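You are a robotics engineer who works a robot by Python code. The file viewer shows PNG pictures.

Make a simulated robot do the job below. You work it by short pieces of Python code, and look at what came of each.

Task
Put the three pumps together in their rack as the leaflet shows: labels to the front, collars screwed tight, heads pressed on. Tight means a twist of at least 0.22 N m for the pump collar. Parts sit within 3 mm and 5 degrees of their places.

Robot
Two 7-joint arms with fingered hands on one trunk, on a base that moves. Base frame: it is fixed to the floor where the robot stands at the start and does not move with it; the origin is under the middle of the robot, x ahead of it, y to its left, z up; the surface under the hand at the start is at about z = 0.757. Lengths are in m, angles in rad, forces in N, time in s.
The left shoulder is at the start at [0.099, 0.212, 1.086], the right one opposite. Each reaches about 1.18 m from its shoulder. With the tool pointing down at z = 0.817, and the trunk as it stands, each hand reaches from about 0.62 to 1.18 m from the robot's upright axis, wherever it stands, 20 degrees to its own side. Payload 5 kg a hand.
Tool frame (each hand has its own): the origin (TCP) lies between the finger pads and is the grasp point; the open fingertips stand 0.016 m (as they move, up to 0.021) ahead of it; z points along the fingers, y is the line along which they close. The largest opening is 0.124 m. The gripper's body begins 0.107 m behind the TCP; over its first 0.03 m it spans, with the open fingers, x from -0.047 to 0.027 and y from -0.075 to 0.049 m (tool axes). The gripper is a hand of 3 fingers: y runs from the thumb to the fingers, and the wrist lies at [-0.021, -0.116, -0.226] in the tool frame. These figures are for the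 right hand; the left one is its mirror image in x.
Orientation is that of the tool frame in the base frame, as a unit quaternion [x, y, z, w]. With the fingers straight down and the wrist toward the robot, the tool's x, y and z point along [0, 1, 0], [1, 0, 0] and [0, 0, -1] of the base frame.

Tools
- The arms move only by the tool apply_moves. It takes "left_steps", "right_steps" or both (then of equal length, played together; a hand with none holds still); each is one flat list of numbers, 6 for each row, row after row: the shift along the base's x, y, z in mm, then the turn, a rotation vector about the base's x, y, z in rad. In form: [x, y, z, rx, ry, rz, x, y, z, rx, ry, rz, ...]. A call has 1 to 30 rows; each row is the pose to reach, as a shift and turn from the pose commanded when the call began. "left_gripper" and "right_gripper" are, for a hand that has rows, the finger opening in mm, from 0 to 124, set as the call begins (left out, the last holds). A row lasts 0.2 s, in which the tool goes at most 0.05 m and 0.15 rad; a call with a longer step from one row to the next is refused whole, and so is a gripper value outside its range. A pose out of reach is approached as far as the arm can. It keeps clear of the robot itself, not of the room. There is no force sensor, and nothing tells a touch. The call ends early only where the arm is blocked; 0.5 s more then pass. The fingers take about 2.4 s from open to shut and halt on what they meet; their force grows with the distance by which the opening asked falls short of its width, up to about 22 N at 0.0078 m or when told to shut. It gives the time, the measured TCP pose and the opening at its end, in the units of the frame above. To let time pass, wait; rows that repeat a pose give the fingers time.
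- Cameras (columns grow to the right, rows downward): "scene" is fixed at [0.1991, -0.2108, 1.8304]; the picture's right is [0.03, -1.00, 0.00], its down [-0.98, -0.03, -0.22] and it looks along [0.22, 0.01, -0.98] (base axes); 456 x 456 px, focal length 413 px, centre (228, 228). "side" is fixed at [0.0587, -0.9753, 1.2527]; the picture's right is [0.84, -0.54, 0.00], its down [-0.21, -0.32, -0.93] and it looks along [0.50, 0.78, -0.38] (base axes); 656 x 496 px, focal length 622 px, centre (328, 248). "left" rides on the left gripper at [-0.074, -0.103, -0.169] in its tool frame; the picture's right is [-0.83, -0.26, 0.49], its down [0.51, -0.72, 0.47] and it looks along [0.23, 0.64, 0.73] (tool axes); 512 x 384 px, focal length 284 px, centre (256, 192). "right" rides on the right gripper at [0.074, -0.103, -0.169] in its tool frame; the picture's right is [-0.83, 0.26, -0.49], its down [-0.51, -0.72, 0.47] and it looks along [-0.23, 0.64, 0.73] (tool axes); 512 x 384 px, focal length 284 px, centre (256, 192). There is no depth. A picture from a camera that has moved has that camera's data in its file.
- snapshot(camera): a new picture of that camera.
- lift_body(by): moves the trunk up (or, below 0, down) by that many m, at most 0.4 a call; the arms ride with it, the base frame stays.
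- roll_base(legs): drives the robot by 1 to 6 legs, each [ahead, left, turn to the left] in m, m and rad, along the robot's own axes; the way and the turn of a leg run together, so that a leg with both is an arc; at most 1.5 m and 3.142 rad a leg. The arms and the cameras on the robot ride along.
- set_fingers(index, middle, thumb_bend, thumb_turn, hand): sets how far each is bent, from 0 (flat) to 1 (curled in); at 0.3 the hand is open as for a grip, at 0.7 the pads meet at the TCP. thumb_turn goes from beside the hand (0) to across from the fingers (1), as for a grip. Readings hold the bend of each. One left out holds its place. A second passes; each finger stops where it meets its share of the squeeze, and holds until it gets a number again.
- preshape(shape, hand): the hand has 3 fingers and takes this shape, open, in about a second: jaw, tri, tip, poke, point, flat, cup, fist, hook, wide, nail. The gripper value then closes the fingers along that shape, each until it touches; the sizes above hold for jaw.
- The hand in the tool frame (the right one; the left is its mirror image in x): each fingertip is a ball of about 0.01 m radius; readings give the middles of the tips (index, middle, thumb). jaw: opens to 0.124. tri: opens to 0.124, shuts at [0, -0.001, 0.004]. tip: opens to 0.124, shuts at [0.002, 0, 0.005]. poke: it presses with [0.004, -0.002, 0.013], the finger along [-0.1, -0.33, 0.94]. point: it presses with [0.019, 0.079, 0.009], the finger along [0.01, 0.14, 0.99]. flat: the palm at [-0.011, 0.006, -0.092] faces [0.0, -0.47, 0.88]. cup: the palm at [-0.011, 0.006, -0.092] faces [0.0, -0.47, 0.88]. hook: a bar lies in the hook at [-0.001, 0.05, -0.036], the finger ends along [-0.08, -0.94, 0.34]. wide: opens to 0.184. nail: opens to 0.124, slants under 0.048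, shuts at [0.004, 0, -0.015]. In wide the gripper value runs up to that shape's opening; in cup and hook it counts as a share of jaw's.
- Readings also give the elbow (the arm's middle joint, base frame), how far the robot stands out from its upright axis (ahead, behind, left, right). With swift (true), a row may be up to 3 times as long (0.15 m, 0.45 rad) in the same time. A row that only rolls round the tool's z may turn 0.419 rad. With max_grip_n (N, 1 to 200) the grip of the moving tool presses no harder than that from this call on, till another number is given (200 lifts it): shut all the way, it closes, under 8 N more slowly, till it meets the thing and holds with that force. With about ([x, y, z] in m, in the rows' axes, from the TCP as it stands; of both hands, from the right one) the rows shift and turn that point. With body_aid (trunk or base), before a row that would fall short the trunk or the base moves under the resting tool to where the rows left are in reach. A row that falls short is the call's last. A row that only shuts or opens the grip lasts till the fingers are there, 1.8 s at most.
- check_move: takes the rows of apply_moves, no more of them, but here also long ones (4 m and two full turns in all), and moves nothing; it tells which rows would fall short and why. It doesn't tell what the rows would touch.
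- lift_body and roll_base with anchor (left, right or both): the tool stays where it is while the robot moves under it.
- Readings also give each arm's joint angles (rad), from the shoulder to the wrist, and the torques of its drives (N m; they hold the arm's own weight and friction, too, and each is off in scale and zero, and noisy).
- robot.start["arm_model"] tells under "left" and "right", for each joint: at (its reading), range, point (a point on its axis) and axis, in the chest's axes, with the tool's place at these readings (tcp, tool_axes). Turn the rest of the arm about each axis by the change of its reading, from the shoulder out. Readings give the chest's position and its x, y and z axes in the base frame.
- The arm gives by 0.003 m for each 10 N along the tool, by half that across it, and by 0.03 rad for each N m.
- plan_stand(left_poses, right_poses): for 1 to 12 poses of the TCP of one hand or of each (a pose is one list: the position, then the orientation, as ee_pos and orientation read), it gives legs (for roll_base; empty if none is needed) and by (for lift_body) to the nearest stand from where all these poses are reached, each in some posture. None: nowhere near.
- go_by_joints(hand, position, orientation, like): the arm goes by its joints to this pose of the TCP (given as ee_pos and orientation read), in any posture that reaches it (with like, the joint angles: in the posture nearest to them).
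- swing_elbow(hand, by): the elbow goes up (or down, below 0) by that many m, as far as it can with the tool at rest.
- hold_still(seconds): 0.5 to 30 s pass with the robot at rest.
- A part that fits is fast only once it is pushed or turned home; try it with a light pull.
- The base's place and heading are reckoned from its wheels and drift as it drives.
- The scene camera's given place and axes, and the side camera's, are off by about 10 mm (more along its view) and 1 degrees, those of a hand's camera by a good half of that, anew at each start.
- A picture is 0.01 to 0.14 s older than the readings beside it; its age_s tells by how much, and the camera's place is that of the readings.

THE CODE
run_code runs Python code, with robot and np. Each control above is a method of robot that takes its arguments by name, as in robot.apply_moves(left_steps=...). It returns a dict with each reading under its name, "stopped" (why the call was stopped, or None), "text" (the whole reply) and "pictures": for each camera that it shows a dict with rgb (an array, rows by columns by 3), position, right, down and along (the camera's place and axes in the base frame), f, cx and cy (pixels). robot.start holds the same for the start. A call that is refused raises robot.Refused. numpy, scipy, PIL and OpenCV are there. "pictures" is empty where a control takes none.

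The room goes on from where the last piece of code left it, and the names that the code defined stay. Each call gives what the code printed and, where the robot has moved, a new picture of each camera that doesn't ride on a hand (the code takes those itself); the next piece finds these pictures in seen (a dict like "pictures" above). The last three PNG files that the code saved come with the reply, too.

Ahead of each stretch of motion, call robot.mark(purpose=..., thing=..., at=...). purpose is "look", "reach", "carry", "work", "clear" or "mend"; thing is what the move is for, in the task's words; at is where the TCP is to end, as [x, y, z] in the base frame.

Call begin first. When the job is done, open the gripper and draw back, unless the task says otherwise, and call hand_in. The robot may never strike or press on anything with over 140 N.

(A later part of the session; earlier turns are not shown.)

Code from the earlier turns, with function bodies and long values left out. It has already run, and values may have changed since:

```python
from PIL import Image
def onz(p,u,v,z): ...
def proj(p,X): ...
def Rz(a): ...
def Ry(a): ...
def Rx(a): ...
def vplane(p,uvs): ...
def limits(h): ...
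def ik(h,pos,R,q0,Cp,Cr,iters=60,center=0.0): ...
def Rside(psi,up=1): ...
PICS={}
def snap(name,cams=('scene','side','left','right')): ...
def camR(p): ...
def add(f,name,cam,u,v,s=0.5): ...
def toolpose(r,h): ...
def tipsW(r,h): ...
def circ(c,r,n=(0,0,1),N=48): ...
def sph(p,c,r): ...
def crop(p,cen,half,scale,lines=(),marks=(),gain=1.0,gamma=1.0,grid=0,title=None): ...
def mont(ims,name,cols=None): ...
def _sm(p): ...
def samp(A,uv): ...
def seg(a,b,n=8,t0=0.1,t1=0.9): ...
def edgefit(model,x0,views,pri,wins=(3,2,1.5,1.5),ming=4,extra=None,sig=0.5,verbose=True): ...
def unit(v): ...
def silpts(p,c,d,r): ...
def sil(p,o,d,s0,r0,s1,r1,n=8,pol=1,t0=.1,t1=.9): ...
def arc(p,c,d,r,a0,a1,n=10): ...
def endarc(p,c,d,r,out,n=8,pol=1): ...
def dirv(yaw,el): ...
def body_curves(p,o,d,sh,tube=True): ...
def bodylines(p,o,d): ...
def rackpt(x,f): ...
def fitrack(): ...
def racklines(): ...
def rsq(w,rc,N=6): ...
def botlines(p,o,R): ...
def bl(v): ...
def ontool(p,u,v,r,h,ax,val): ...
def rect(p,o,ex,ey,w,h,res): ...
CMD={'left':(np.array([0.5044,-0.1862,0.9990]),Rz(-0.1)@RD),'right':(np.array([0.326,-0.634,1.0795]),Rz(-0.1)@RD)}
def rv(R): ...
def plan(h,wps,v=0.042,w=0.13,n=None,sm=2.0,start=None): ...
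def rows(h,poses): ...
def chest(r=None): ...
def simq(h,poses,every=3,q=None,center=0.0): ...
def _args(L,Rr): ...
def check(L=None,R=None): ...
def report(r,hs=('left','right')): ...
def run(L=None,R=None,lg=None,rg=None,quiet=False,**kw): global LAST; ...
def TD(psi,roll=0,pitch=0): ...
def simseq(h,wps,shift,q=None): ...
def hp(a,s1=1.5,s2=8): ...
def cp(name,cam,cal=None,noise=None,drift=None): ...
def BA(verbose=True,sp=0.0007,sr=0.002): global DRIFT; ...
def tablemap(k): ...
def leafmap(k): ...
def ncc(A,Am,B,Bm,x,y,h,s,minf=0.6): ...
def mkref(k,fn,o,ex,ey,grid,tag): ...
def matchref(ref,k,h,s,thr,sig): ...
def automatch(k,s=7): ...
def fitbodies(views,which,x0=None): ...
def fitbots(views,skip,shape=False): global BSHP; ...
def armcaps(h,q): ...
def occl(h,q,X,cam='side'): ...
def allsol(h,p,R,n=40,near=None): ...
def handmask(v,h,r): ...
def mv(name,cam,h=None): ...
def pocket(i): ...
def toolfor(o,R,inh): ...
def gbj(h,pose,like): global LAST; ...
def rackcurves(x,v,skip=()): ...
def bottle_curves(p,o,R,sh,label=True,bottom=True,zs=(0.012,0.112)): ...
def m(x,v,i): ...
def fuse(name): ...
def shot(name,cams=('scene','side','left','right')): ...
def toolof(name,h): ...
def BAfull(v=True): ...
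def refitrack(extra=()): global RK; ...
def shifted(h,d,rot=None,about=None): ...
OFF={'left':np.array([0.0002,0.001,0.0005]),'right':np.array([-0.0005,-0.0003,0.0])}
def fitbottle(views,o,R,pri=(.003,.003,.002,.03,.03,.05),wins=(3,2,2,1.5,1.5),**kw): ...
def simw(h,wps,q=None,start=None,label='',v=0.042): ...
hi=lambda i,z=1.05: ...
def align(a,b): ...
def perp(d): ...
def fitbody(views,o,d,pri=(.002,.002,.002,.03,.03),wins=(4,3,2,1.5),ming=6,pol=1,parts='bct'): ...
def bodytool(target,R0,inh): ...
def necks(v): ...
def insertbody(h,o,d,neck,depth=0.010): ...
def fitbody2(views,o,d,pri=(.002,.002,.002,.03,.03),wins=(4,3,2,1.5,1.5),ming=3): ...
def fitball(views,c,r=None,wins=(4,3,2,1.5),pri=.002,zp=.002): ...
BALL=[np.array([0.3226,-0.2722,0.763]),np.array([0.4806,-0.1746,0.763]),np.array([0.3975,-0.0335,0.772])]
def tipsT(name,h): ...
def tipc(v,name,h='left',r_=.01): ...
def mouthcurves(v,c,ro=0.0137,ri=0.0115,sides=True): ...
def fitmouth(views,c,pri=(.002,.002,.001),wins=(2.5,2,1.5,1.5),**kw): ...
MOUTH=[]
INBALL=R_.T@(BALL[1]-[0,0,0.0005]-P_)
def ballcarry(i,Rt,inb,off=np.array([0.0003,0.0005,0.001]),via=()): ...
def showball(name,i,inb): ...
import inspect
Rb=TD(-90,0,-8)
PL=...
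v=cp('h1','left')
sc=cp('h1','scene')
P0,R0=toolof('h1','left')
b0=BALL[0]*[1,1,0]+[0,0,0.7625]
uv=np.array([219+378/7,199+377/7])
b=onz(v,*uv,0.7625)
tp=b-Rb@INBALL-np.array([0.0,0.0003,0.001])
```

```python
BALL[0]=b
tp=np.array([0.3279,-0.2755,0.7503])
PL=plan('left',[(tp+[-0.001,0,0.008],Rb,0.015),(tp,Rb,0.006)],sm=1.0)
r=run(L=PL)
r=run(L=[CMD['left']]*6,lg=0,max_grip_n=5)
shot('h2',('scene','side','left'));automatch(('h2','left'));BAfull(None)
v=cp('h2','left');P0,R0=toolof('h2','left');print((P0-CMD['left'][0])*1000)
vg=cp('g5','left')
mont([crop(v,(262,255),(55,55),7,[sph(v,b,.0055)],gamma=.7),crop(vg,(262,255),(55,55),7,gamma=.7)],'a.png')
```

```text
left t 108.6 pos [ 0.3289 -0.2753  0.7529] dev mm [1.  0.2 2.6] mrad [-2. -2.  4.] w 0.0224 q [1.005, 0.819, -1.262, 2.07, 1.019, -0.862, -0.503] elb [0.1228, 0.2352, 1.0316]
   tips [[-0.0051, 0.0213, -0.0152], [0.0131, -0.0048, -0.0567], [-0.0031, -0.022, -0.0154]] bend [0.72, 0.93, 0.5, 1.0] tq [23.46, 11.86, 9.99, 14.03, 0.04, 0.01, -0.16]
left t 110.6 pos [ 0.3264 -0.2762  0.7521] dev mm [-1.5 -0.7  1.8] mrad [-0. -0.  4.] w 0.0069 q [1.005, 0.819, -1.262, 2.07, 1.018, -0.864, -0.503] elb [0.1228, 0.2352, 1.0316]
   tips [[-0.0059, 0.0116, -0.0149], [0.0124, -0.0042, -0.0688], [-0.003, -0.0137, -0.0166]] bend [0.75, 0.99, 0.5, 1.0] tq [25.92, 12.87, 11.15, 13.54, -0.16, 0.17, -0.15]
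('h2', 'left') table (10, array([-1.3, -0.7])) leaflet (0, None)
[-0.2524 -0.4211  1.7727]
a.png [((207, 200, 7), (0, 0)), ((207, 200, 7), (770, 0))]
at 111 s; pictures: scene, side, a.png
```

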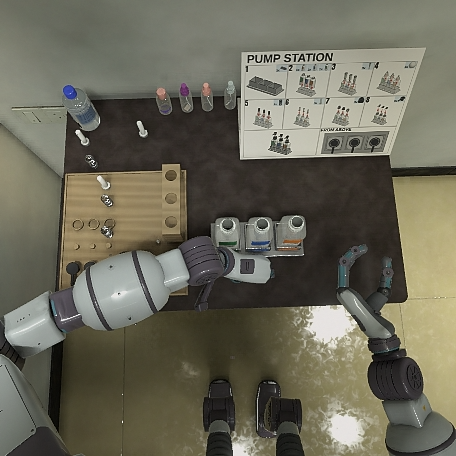

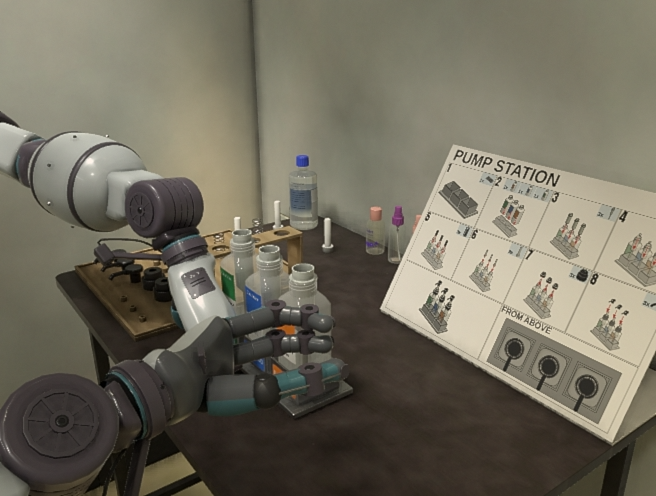

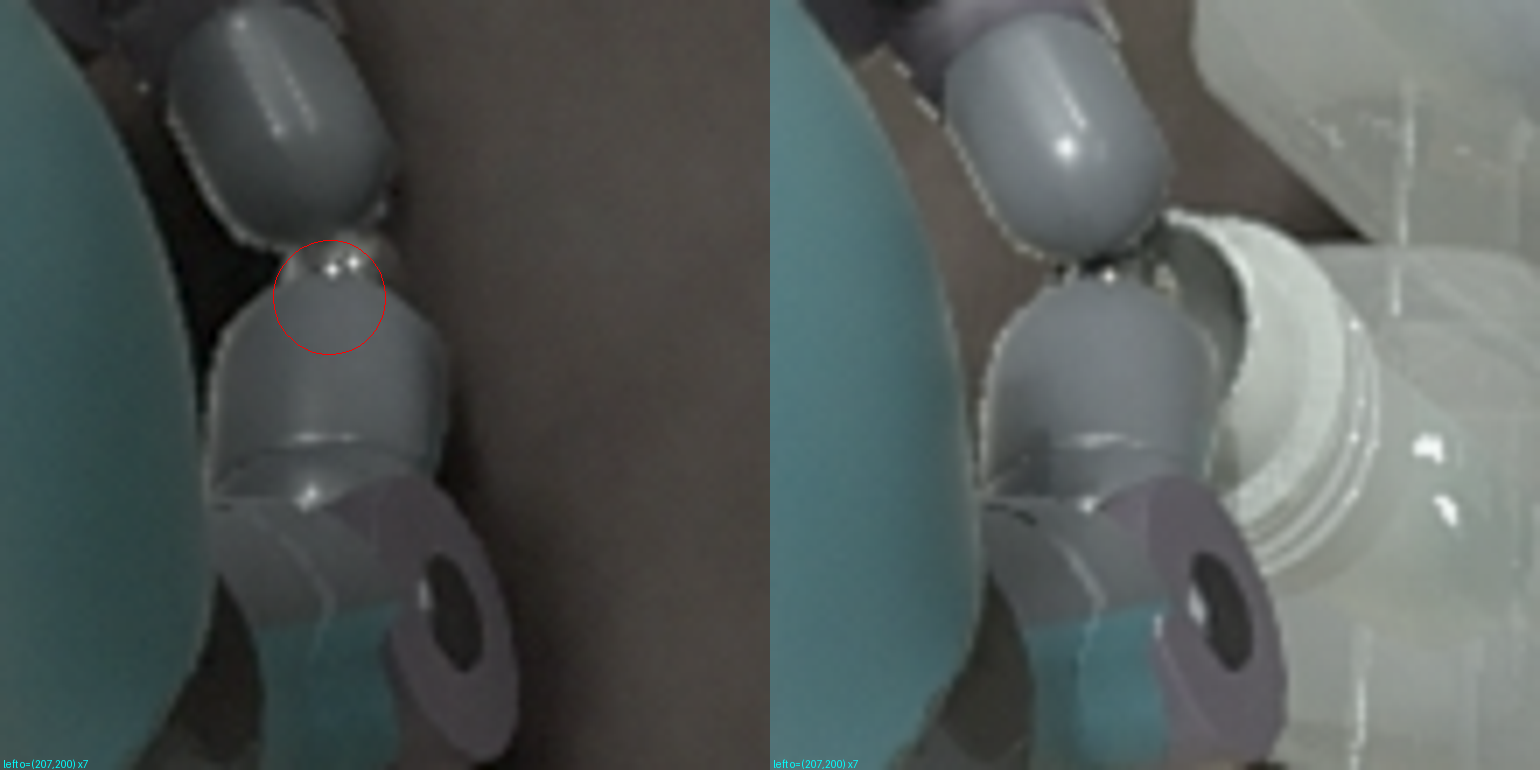

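```python
Rt=TD(-80);inb=np.array([-0.0035,-0.0012,-0.0100]);p0=CMD['left'][0]
tp=MOUTH[2]+[0,0,0.008]-Rt@inb-OFF['left']
PL=plan('left',[(p0+[-0.002,0,0.02],None,0.008),((0.32,-0.29,0.88),None,0.036),((0.335,-0.32,0.962),TD(-85,0,-5),0.036),(tp+[0,0,0.028],Rt,0.035),(tp,Rt,0.012)],sm=1.5)
print(tp,len(PL));simq('left',PL,3)
c=robot.check_move(**_args(PL,None));print(c['text'])
if 'every row' in c['text']:
    robot.mark(purpose='carry',thing='ball',at=[float(x) for x in tp])
    r=run(L=PL)
    shot('h3',('scene','side','left'));automatch(('h3','left'));BAfull(None)
    showball('h3',2,inb)
```

```text
[ 0.4182 -0.3737  0.9365] 15
l 2 [ 0.326 -0.276  0.77 ] [ 1.02  0.83 -1.25  2.1   1.03 -0.89 -0.49] err 0.0 marg 0.42 elb [0.13 0.24 1.04]
l 5 [ 0.321 -0.288  0.864] [ 1.12  0.83 -1.2   2.23  1.08 -1.02 -0.37] err 0.0 marg 0.28 elb [0.15 0.24 1.06]
l 8 [ 0.34  -0.322  0.956] [ 1.25  0.73 -1.12  2.25  1.17 -1.18 -0.17] err 0.0 marg 0.27 elb [0.2  0.21 1.08]
l 11 [ 0.414 -0.371  0.961] [ 1.32  0.58 -1.12  2.02  1.23 -1.21 -0.15] err 0.0 marg 0.5 elb [0.25 0.14 1.08]
l 14 [ 0.418 -0.374  0.936] [ 1.29  0.57 -1.13  1.99  1.2  -1.18 -0.17] err 0.0 marg 0.53 elb [0.25 0.14 1.07]
every row is in reach
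left fingertips at the last pose, as now bent (base frame): [[0.414, -0.386, 0.952], [0.43, -0.367, 1.005], [0.412, -0.36, 0.954]]
left t 114.0 pos [ 0.4191 -0.3726  0.9378] dev mm [0.9 1.1 1.3] mrad [ 4.  0. -2.] w 0.0051 q [1.297, 0.574, -1.134, 1.991, 1.21, -1.185, -0.164] elb [0.247, 0.1423, 1.0721]
   tips [[-0.0054, 0.0115, -0.0147], [0.0138, -0.0028, -0.0686], [-0.003, -0.0137, -0.0166]] bend [0.75, 1.0, 0.5, 1.0] tq [36.47, 3.86, 15.37, 12.91, -0.06, 0.94, -0.03]
('h3', 'left') table (12, array([-0.4, -2.3])) leaflet (4, array([ 0.3, -2.6]))
ball [ 0.4152 -0.3727  0.9475] mouth [ 0.4149 -0.3728  0.9395] [0.6691 0.4927 1.0232]
a.png [((207, 200, 7), (0, 0)), ((268, 227, 10), (770, 0))]
at 114 s; pictures: scene, side, a.png
```

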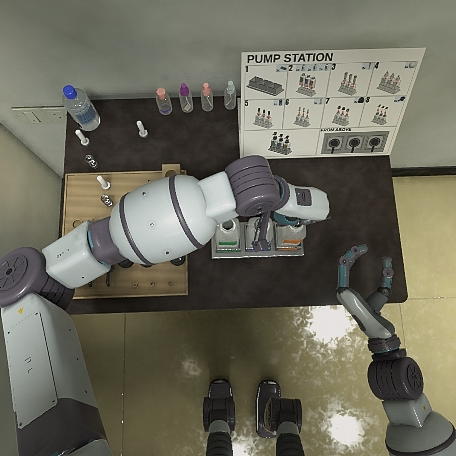

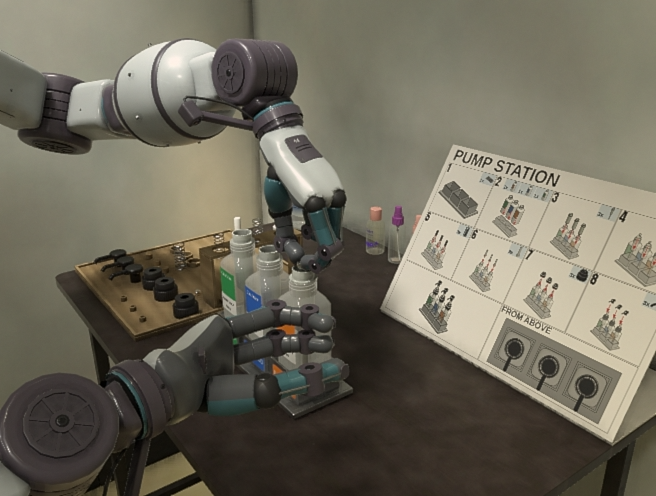

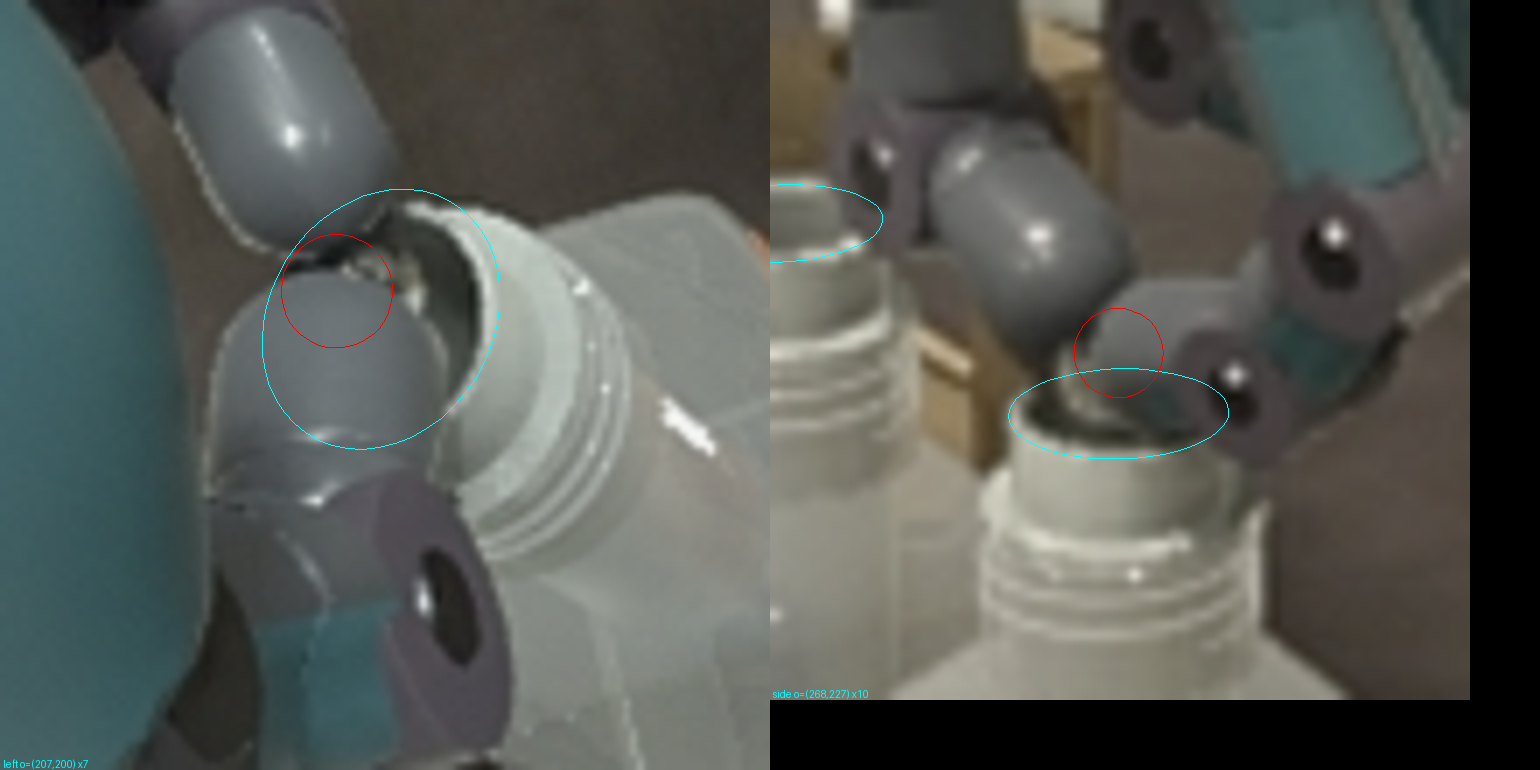

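```python
robot.mark(purpose='clear',thing='ball',at=[float(x) for x in CMD['left'][0]])
r=run(L=[CMD['left']]*2,lg=22)
shot('h4',('scene','side','left'));automatch(('h4','left'));BAfull(None)
showball('h4',2,inb)
print([(k,[c for c in PICS[k] if c in('left','right')]) for k in PICS])
def box(x0,x1,y0,y1,z0,z1):
    P=lambda z:np.array([[x0,y0,z],[x1,y0,z],[x1,y1,z],[x0,y1,z],[x0,y0,z]])
    return [P(z0),P(z1)]+[np.array([[x,y,z0],[x,y,z1]]) for x in(x0,x1) for y in(y0,y1)]
ST=box(.399,.579,-.102,-.053,.766,.862)
ims=[]
for k in PICS:
    if 'left' in PICS[k]:
        v=cp(k,'left');uv=proj(v,BALL[2]);d=(BALL[2]-v['position'])@v['R'][:,2]
        if d>0 and 20<uv[0]<490 and 20<uv[1]<364:print(k,np.round(uv),round(d,2),np.round(v['position'],2))
```

```text
left t 115.5 pos [ 0.4189 -0.3726  0.9379] dev mm [0.7 1.1 1.4] mrad [ 4.  0. -2.] w 0.0222 q [1.297, 0.574, -1.134, 1.991, 1.208, -1.185, -0.164] elb [0.247, 0.1423, 1.0721]
   tips [[-0.0038, 0.0211, -0.014], [0.0131, -0.0039, -0.0568], [-0.0033, -0.0222, -0.0171]] bend [0.72, 0.93, 0.5, 1.0] tq [37.06, 4.37, 14.96, 12.45, 0.09, 0.79, -0.06]
('h4', 'left') table (13, array([-0.5, -2.2])) leaflet (4, array([ 0.3, -2.6]))
ball [ 0.415  -0.3727  0.9476] mouth [ 0.4149 -0.3728  0.9395] [0.5183 0.5062 1.1113]
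a.png [((207, 200, 7), (0, 0)), ((268, 227, 10), (770, 0))]
[('s0', ['left', 'right']), ('s1', ['left', 'right']), ('s2', ['left', 'right']), ('a1', ['left', 'right']), ('a2', ['left', 'right']), ('a3', ['left', 'right']), ('a4', ['left', 'right']), ('a5', ['left', 'right']), ('a6', ['left', 'right']), ('a7', ['left', 'right']), ('a8', ['left', 'right']), ('a9', ['left']), ('a10', ['left']), ('b1', ['left', 'right']), ('b2', ['left']), ('b3', ['left', 'right']), ('b4', ['left', 'right']), ('b5', ['left']), ('c1', ['left']), ('c2', ['left', 'right']), ('c3', ['left', 'right']), ('c4', ['left']), ('c5', ['left', 'right']), ('d1', ['left', 'right']), ('d2', ['left', 'right']), ('d3', ['left', 'right']), ('e1', ['left', 'right']), ('e2', ['left', 'right']), ('e3', []), ('f1', ['left', 'right']), ('f2', ['left', 'right']), ('f3', ['left', 'right']), ('f4', []), ('f5', ['left', 'right']), ('g1', ['left', 'right']), ('g2', ['left']), ('g3', ['left']), ('g4', []), ('g5', ['left', 'right']), ('g6', ['left']), ('h1', ['left']), ('h2', ['left']), ('h3', ['left']), ('h4', ['left'])]
b1 [358. 123.] 0.42 [0.63 0.18 1.11]
b2 [349.  83.] 0.36 [0.63 0.18 1.03]
b3 [348.  83.] 0.36 [0.63 0.18 1.03]
at 115 s; pictures: scene, side, a.png
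```

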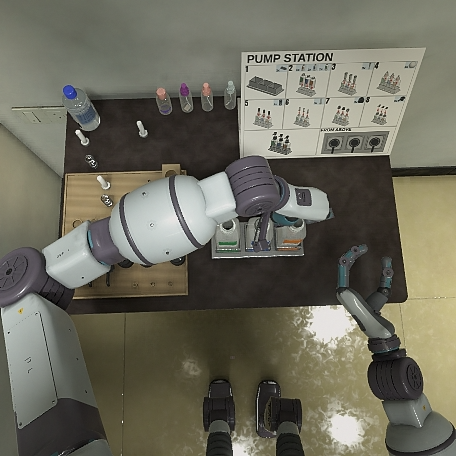

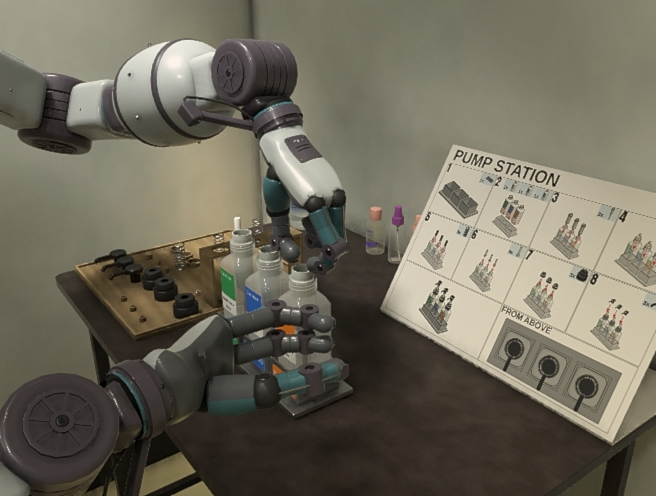

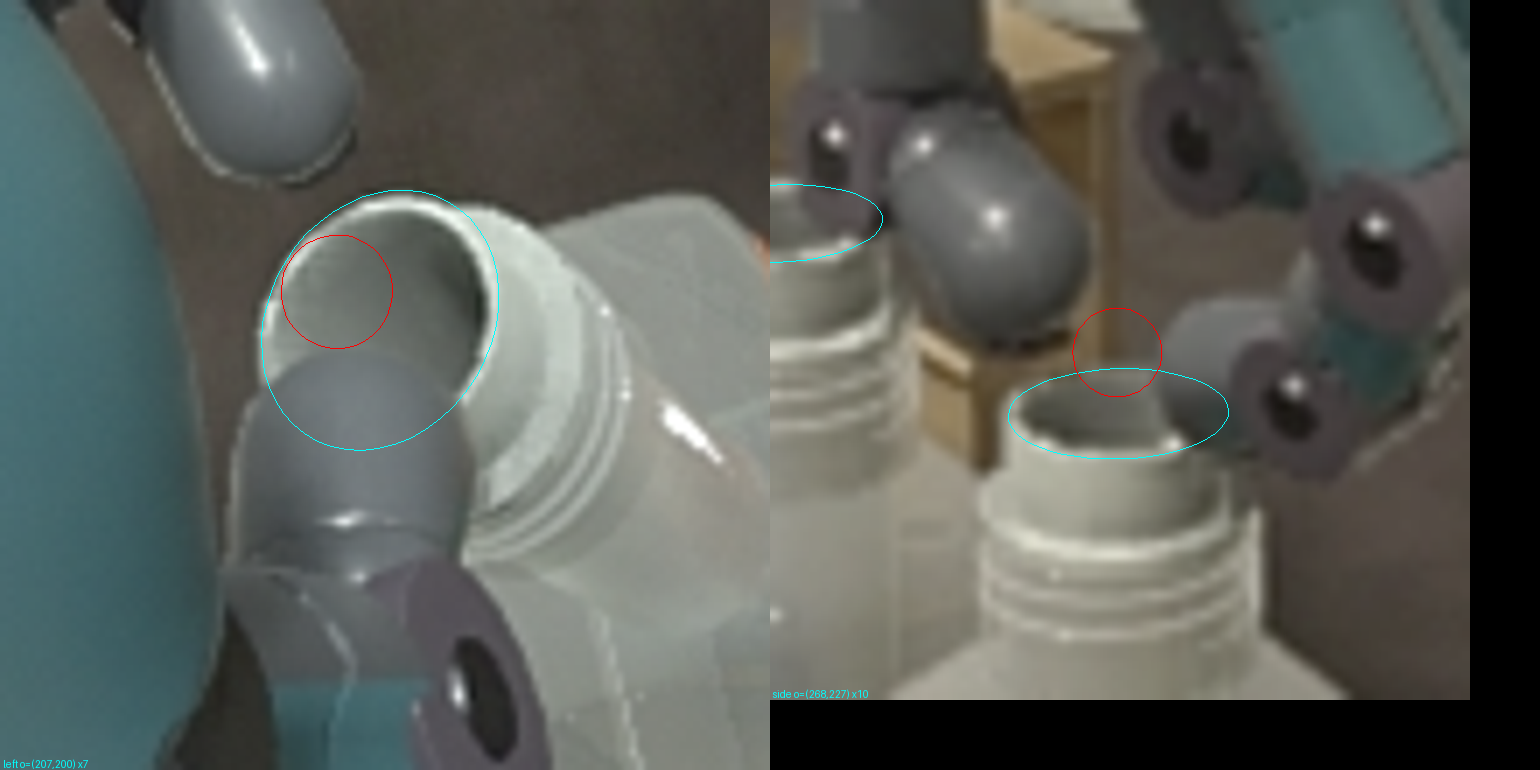

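```python
COL=[np.array([0.348,0.047,0.797]),np.array([0.351,-0.008,0.797]),np.array([0.356,-0.088,0.797])]
ims=[]
for k,c,half,s in(('b1','left',(45,40),8),('b3','left',(45,40),8),('s0','scene',(45,40),8),('a1','scene',(45,40),8)):
    v=cp(k,c);ims.append(crop(v,BALL[2],half,s,ST+[(sph(v,BALL[2],.0055),(0,255,0))]+[(circ(x,.021),(0,255,255)) for x in COL],gamma=.8))
mont(ims,'a.png',2)
```

```text
a.png [((313, 83, 8), (0, 0)), ((303, 43, 8), (720, 0)), ((113, 202, 8), (0, 640)), ((113, 202, 8), (720, 640))]
at 115 s; pictures: a.png
```

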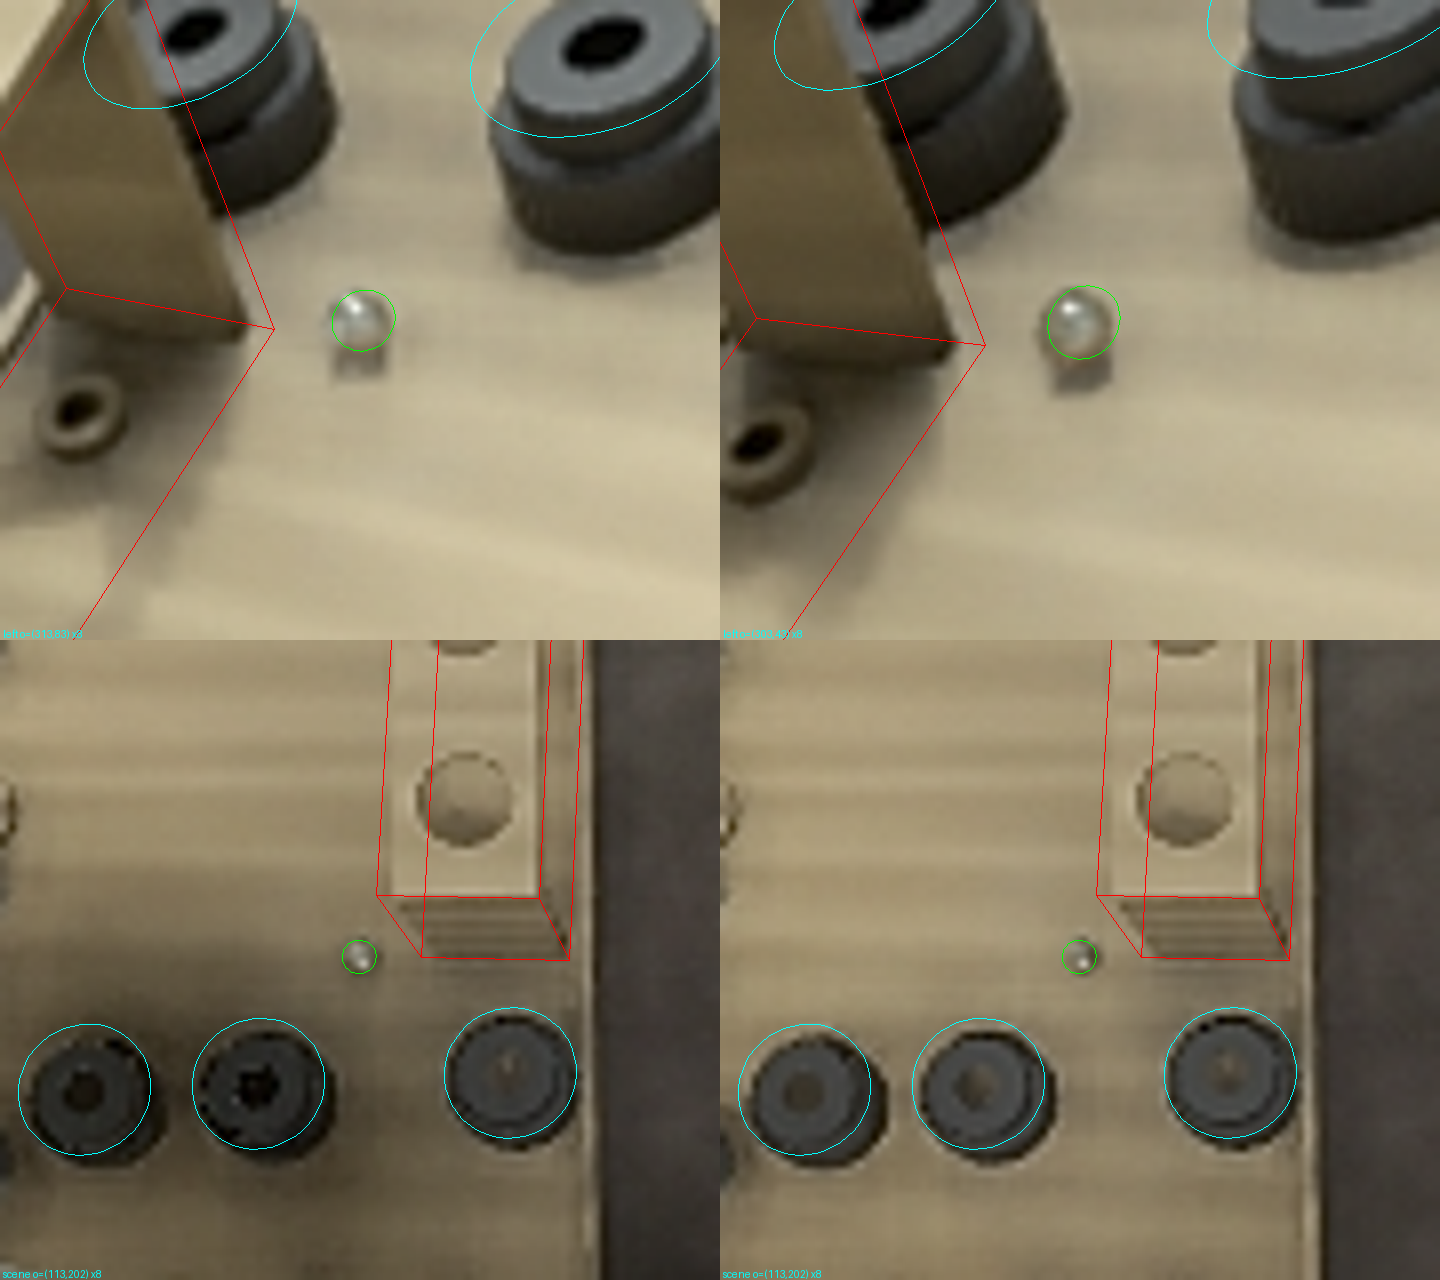

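```python
vs=cp('h4','side');vb=cp('b1','left');vb3=cp('b3','left');sc=cp('a1','scene')
mont([crop(vs,COL[1],(60,50),7,gamma=.6),crop(vb,COL[1],(60,50),7,gamma=.6),crop(vb3,COL[1],(60,50),7,gamma=.6),crop(sc,COL[1],(60,50),7,gamma=.6)],'a.png',2)
```

```text
a.png [((105, 230, 7), (0, 0)), ((328, 38, 7), (840, 0)), ((323, -10, 7), (0, 700)), ((85, 207, 7), (840, 700))]
at 115 s; pictures: a.png
```

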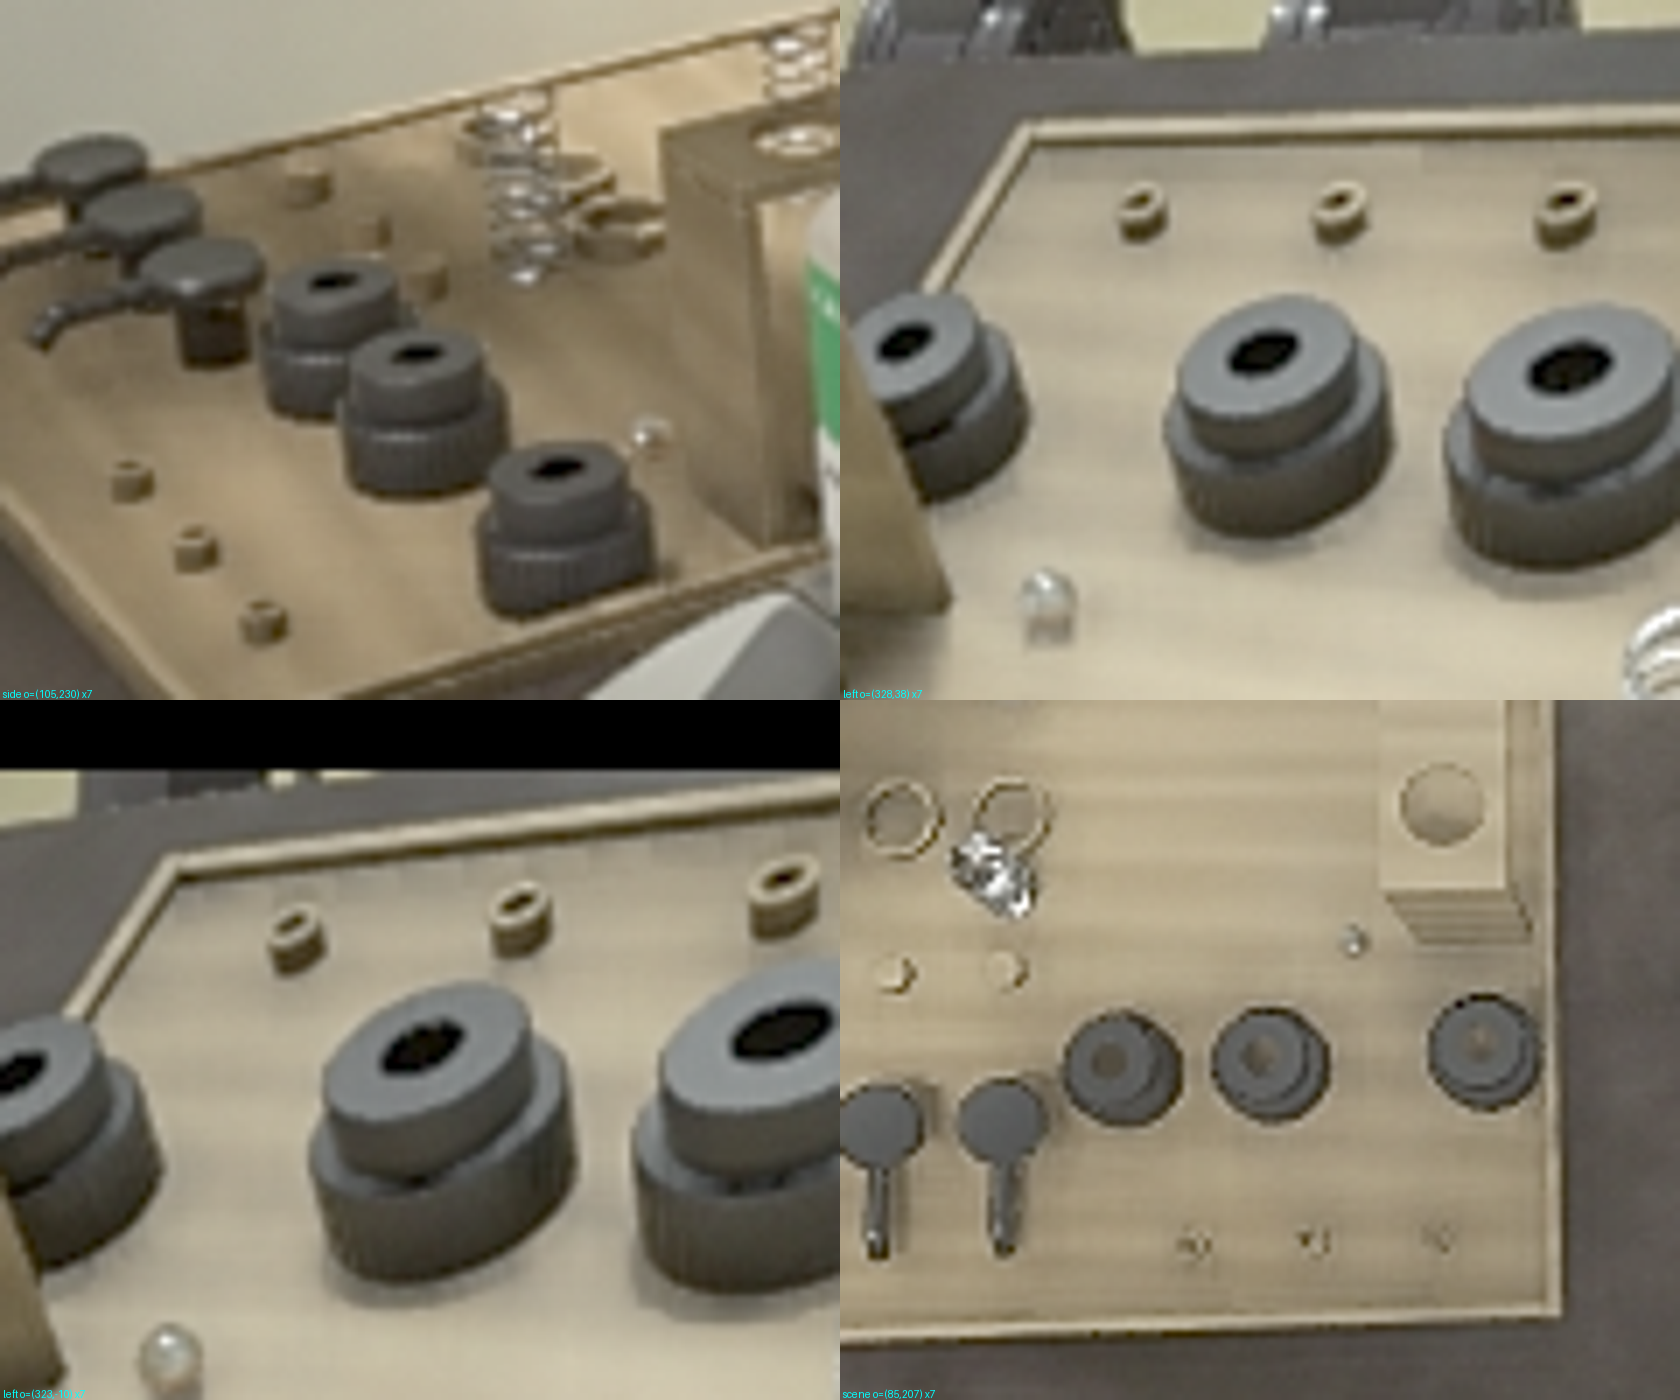

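```python
UPv=np.array([0,0,1.])
def collarcurves(v,o,d,r1,h1,r2,h2,rh,bottom=True):
    out=[]
    out+=[(c,0) for c,_ in sil(v,o,d,0,r1,h1,r1,6)]
    if bottom:out.append((arc(v,o,d,r1,-75,75,14),0))
    out.append((arc(v,o+d*h2,d,r2,-180,180,30),0))
    out.append((arc(v,o+d*h2,d,rh,-180,180,14),0))
    out.append((arc(v,o+d*h1,d,r1,-110,110,16),0))
    out+=[(c,0) for c,_ in sil(v,o,d,h1,r2,h2,r2,4,t0=.4)]
    return out
views=[vs,vb,vb3,sc]
def m(x,v,i):return sum([collarcurves(v,np.array([x[2*k],x[2*k+1],x[6]]),UPv,*x[7:]) for k in range(3) if not(k==2 and i in(1,2))],[])
x,s,T=edgefit(m,[.346,.047,.349,-.008,.3545,-.088,.765,.0215,.02,.017,.032,.0065],views,[.003]*6+[.002,.002,.003,.002,.003,.001],wins=(3,2.5,2,1.5,1.5))
print(x,np.round(s*1000,2))
mont([crop(v,COL[1],(60,50),7,[c for c,_ in m(x,v,i)],gamma=.6) for i,v in enumerate(views)],'a.png',2)
CX=x
```

```text
fit [(251, 282, 0.21), (182, 188, 0.18), (179, 188, 0.22), (235, 282, 0.25)]
[ 0.3474  0.0473  0.3503 -0.0076  0.3563 -0.0867  0.7652  0.0209  0.0193  0.016   0.0308  0.0065] [0.1  0.07 0.1  0.08 0.15 0.23 0.15 0.06 0.22 0.06 0.16 0.08]
a.png [((105, 230, 7), (0, 0)), ((328, 38, 7), (840, 0)), ((323, -10, 7), (0, 700)), ((85, 207, 7), (840, 700))]
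at 115 s; pictures: a.png
```

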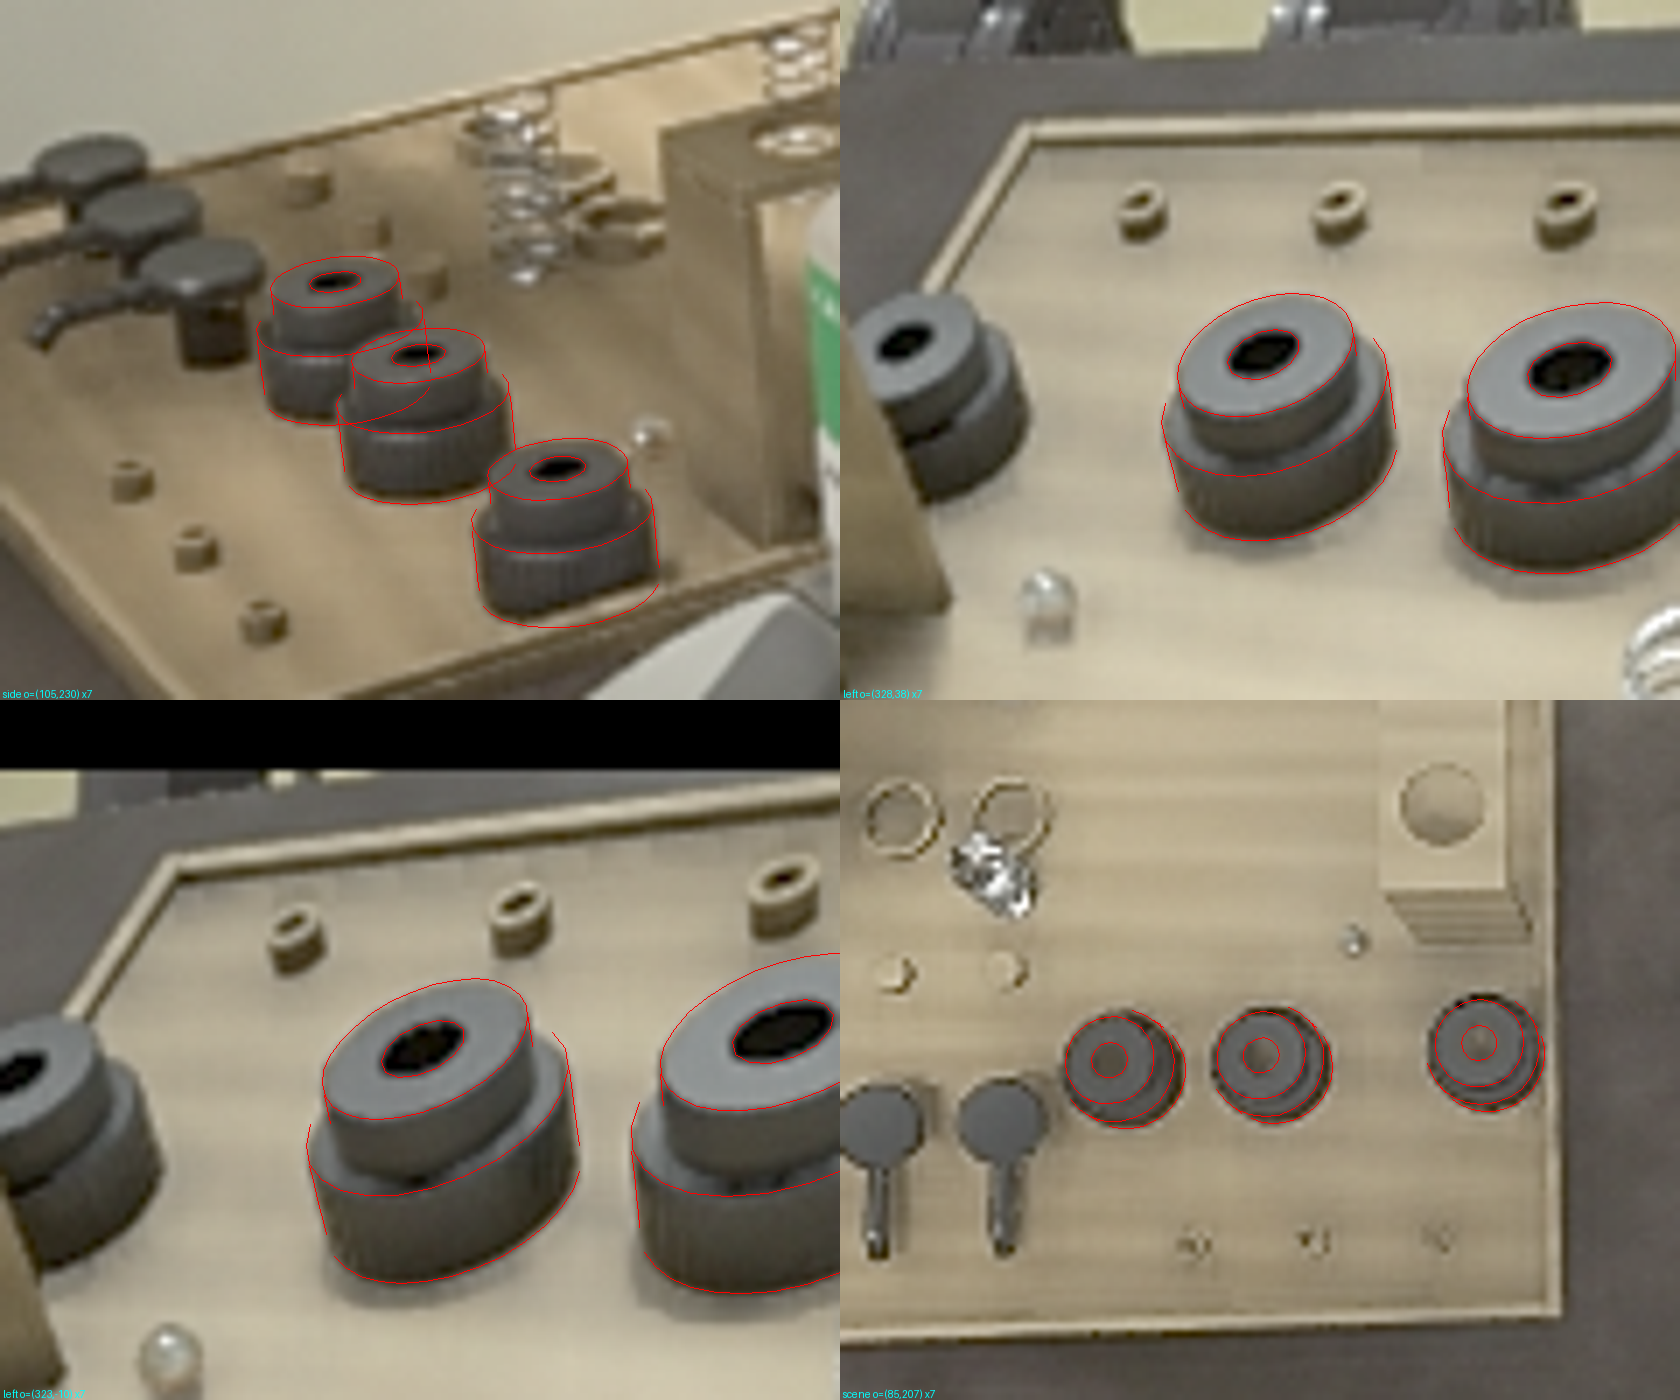

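```python
COL=[np.array([CX[2*k],CX[2*k+1],0.7655]) for k in range(3)]
x,T=fitball([vs,vb,vb3,sc],[0.3975,-0.0338,0.771],r=0.0055,wins=(2,1.5,1.5),pri=.0015,zp=.001)
b3=x[:3]
Rb=TD(22,0,8);tp=b3*[1,1,0]+[0,0,0.771]-Rb@INBALL-OFF['left'];p0=CMD['left'][0]
PL=plan('left',[(p0+[0,0.003,0.025],None,0.025),((0.405,-0.16,0.965),TD(-25,0,3),0.045),((0.395,-0.035,0.90),TD(15,0,8),0.042),(tp+[-0.003,0.008,0.085],Rb,0.04),(tp+[-0.001,0.003,0.035],Rb,0.03)],w=0.145,sm=1.5)
print(tp,len(PL));simq('left',PL,2)
print(robot.check_move(**_args(PL,None))['text'])
```

```text
fit [(20, 25, 0.24), (21, 25, 0.69), (21, 25, 0.5), (25, 25, 0.47)]
[ 0.3983 -0.035   0.7712  0.0055] [0.2507 0.2507 0.2849 0.    ]
[ 0.3986 -0.033   0.7583] 18
l 1 [ 0.418 -0.362  0.958] [ 1.31  0.6  -1.11  2.02  1.21 -1.2  -0.11] err 0.0 marg 0.49 elb [0.25 0.15 1.08]
l 3 [ 0.414 -0.306  0.963] [ 1.25  0.73 -1.06  2.14  1.09 -1.19  0.14] err 0.0 marg 0.37 elb [0.21 0.2  1.08]
l 5 [ 0.41  -0.245  0.964] [ 1.19  0.85 -1.    2.24  0.96 -1.2   0.4 ] err 0.0 marg 0.28 elb [0.16 0.25 1.09]
l 7 [ 0.407 -0.185  0.965] [ 1.11  0.97 -0.94  2.31  0.85 -1.23  0.65] err 0.0 marg 0.2 elb [0.12 0.29 1.11]
l 9 [ 0.403 -0.131  0.95 ] [ 1.02  1.07 -0.9   2.35  0.72 -1.25  0.9 ] err 0.0 marg 0.16 elb [0.08 0.32 1.12]
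l 11 [ 0.399 -0.082  0.925] [ 0.9   1.14 -0.86  2.37  0.59 -1.26  1.16] err 0.0 marg 0.15 elb [0.04 0.33 1.13]
l 13 [ 0.395 -0.038  0.893] [ 0.8   1.18 -0.84  2.35  0.47 -1.29  1.41] err 0.0 marg 0.16 elb [0.01 0.34 1.13]
l 15 [ 0.396 -0.027  0.828] [ 0.72  1.13 -0.88  2.27  0.31 -1.29  1.54] err 0.0 marg 0.24 elb [0.   0.33 1.1 ]
l 17 [ 0.398 -0.03   0.793] [ 0.69  1.09 -0.9   2.22  0.26 -1.25  1.55] err 0.0 marg 0.3 elb [0.   0.32 1.08]
every row is in reach
left fingertips at the last pose, as now bent (base frame): [[0.418, -0.024, 0.809], [0.386, -0.012, 0.849], [0.377, -0.038, 0.812]]
at 115 s; pictures: scene, side
```

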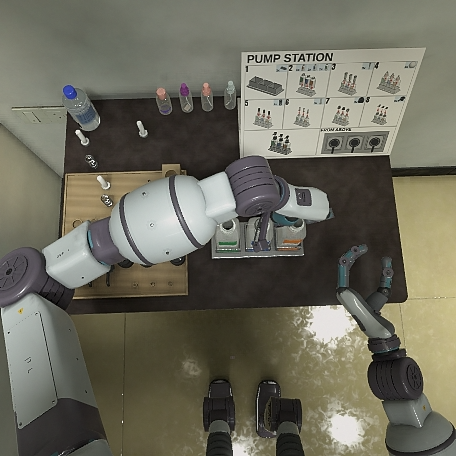

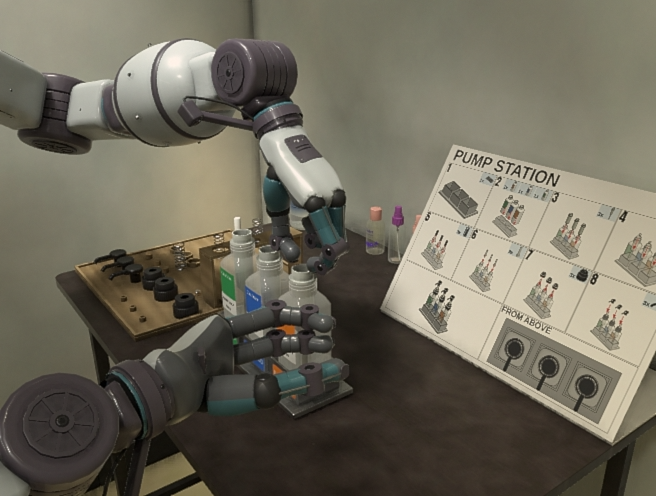

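```python
robot.mark(purpose='reach',thing='ball',at=[float(x) for x in tp])
r=run(L=PL,lg=20)
shot('i1',('scene','side','left'));automatch(('i1','left'));BAfull(None)
v=cp('i1','left');vs=cp('i1','side');P0,R0=toolof('i1','left');print((P0-CMD['left'][0])*1000)
Image.fromarray(v['rgb']).resize((1024,768),Image.BICUBIC).save('b.png')
mont([crop(v,b3,(55,55),7,[sph(v,b3,.0055)],gamma=.8),crop(vs,b3+[0,0,.02],(55,55),7,[sph(vs,b3,.0055)],gamma=.7)],'a.png')
```

```text
left t 119.4 pos [ 0.3966 -0.0281  0.795 ] dev mm [-1.   1.9  1.7] mrad [-2.  0. -6.] w 0.0194 q [0.691, 1.103, -0.902, 2.225, 0.262, -1.244, 1.546] elb [0.0018, 0.3251, 1.0831]
   tips [[-0.005, 0.0197, -0.014], [0.0131, -0.0039, -0.0568], [-0.0033, -0.0201, -0.0158]] bend [0.72, 0.93, 0.5, 1.0] tq [19.74, 22.87, 12.58, 14.98, -1.67, 0.11, 0.02]
('i1', 'left') table (0, None) leaflet (0, None)
[-0.4929  1.5046  1.1509]
a.png [((221, 202, 7), (0, 0)), ((142, 227, 7), (770, 0))]
at 119 s; pictures: scene, side, b.png, a.png
```

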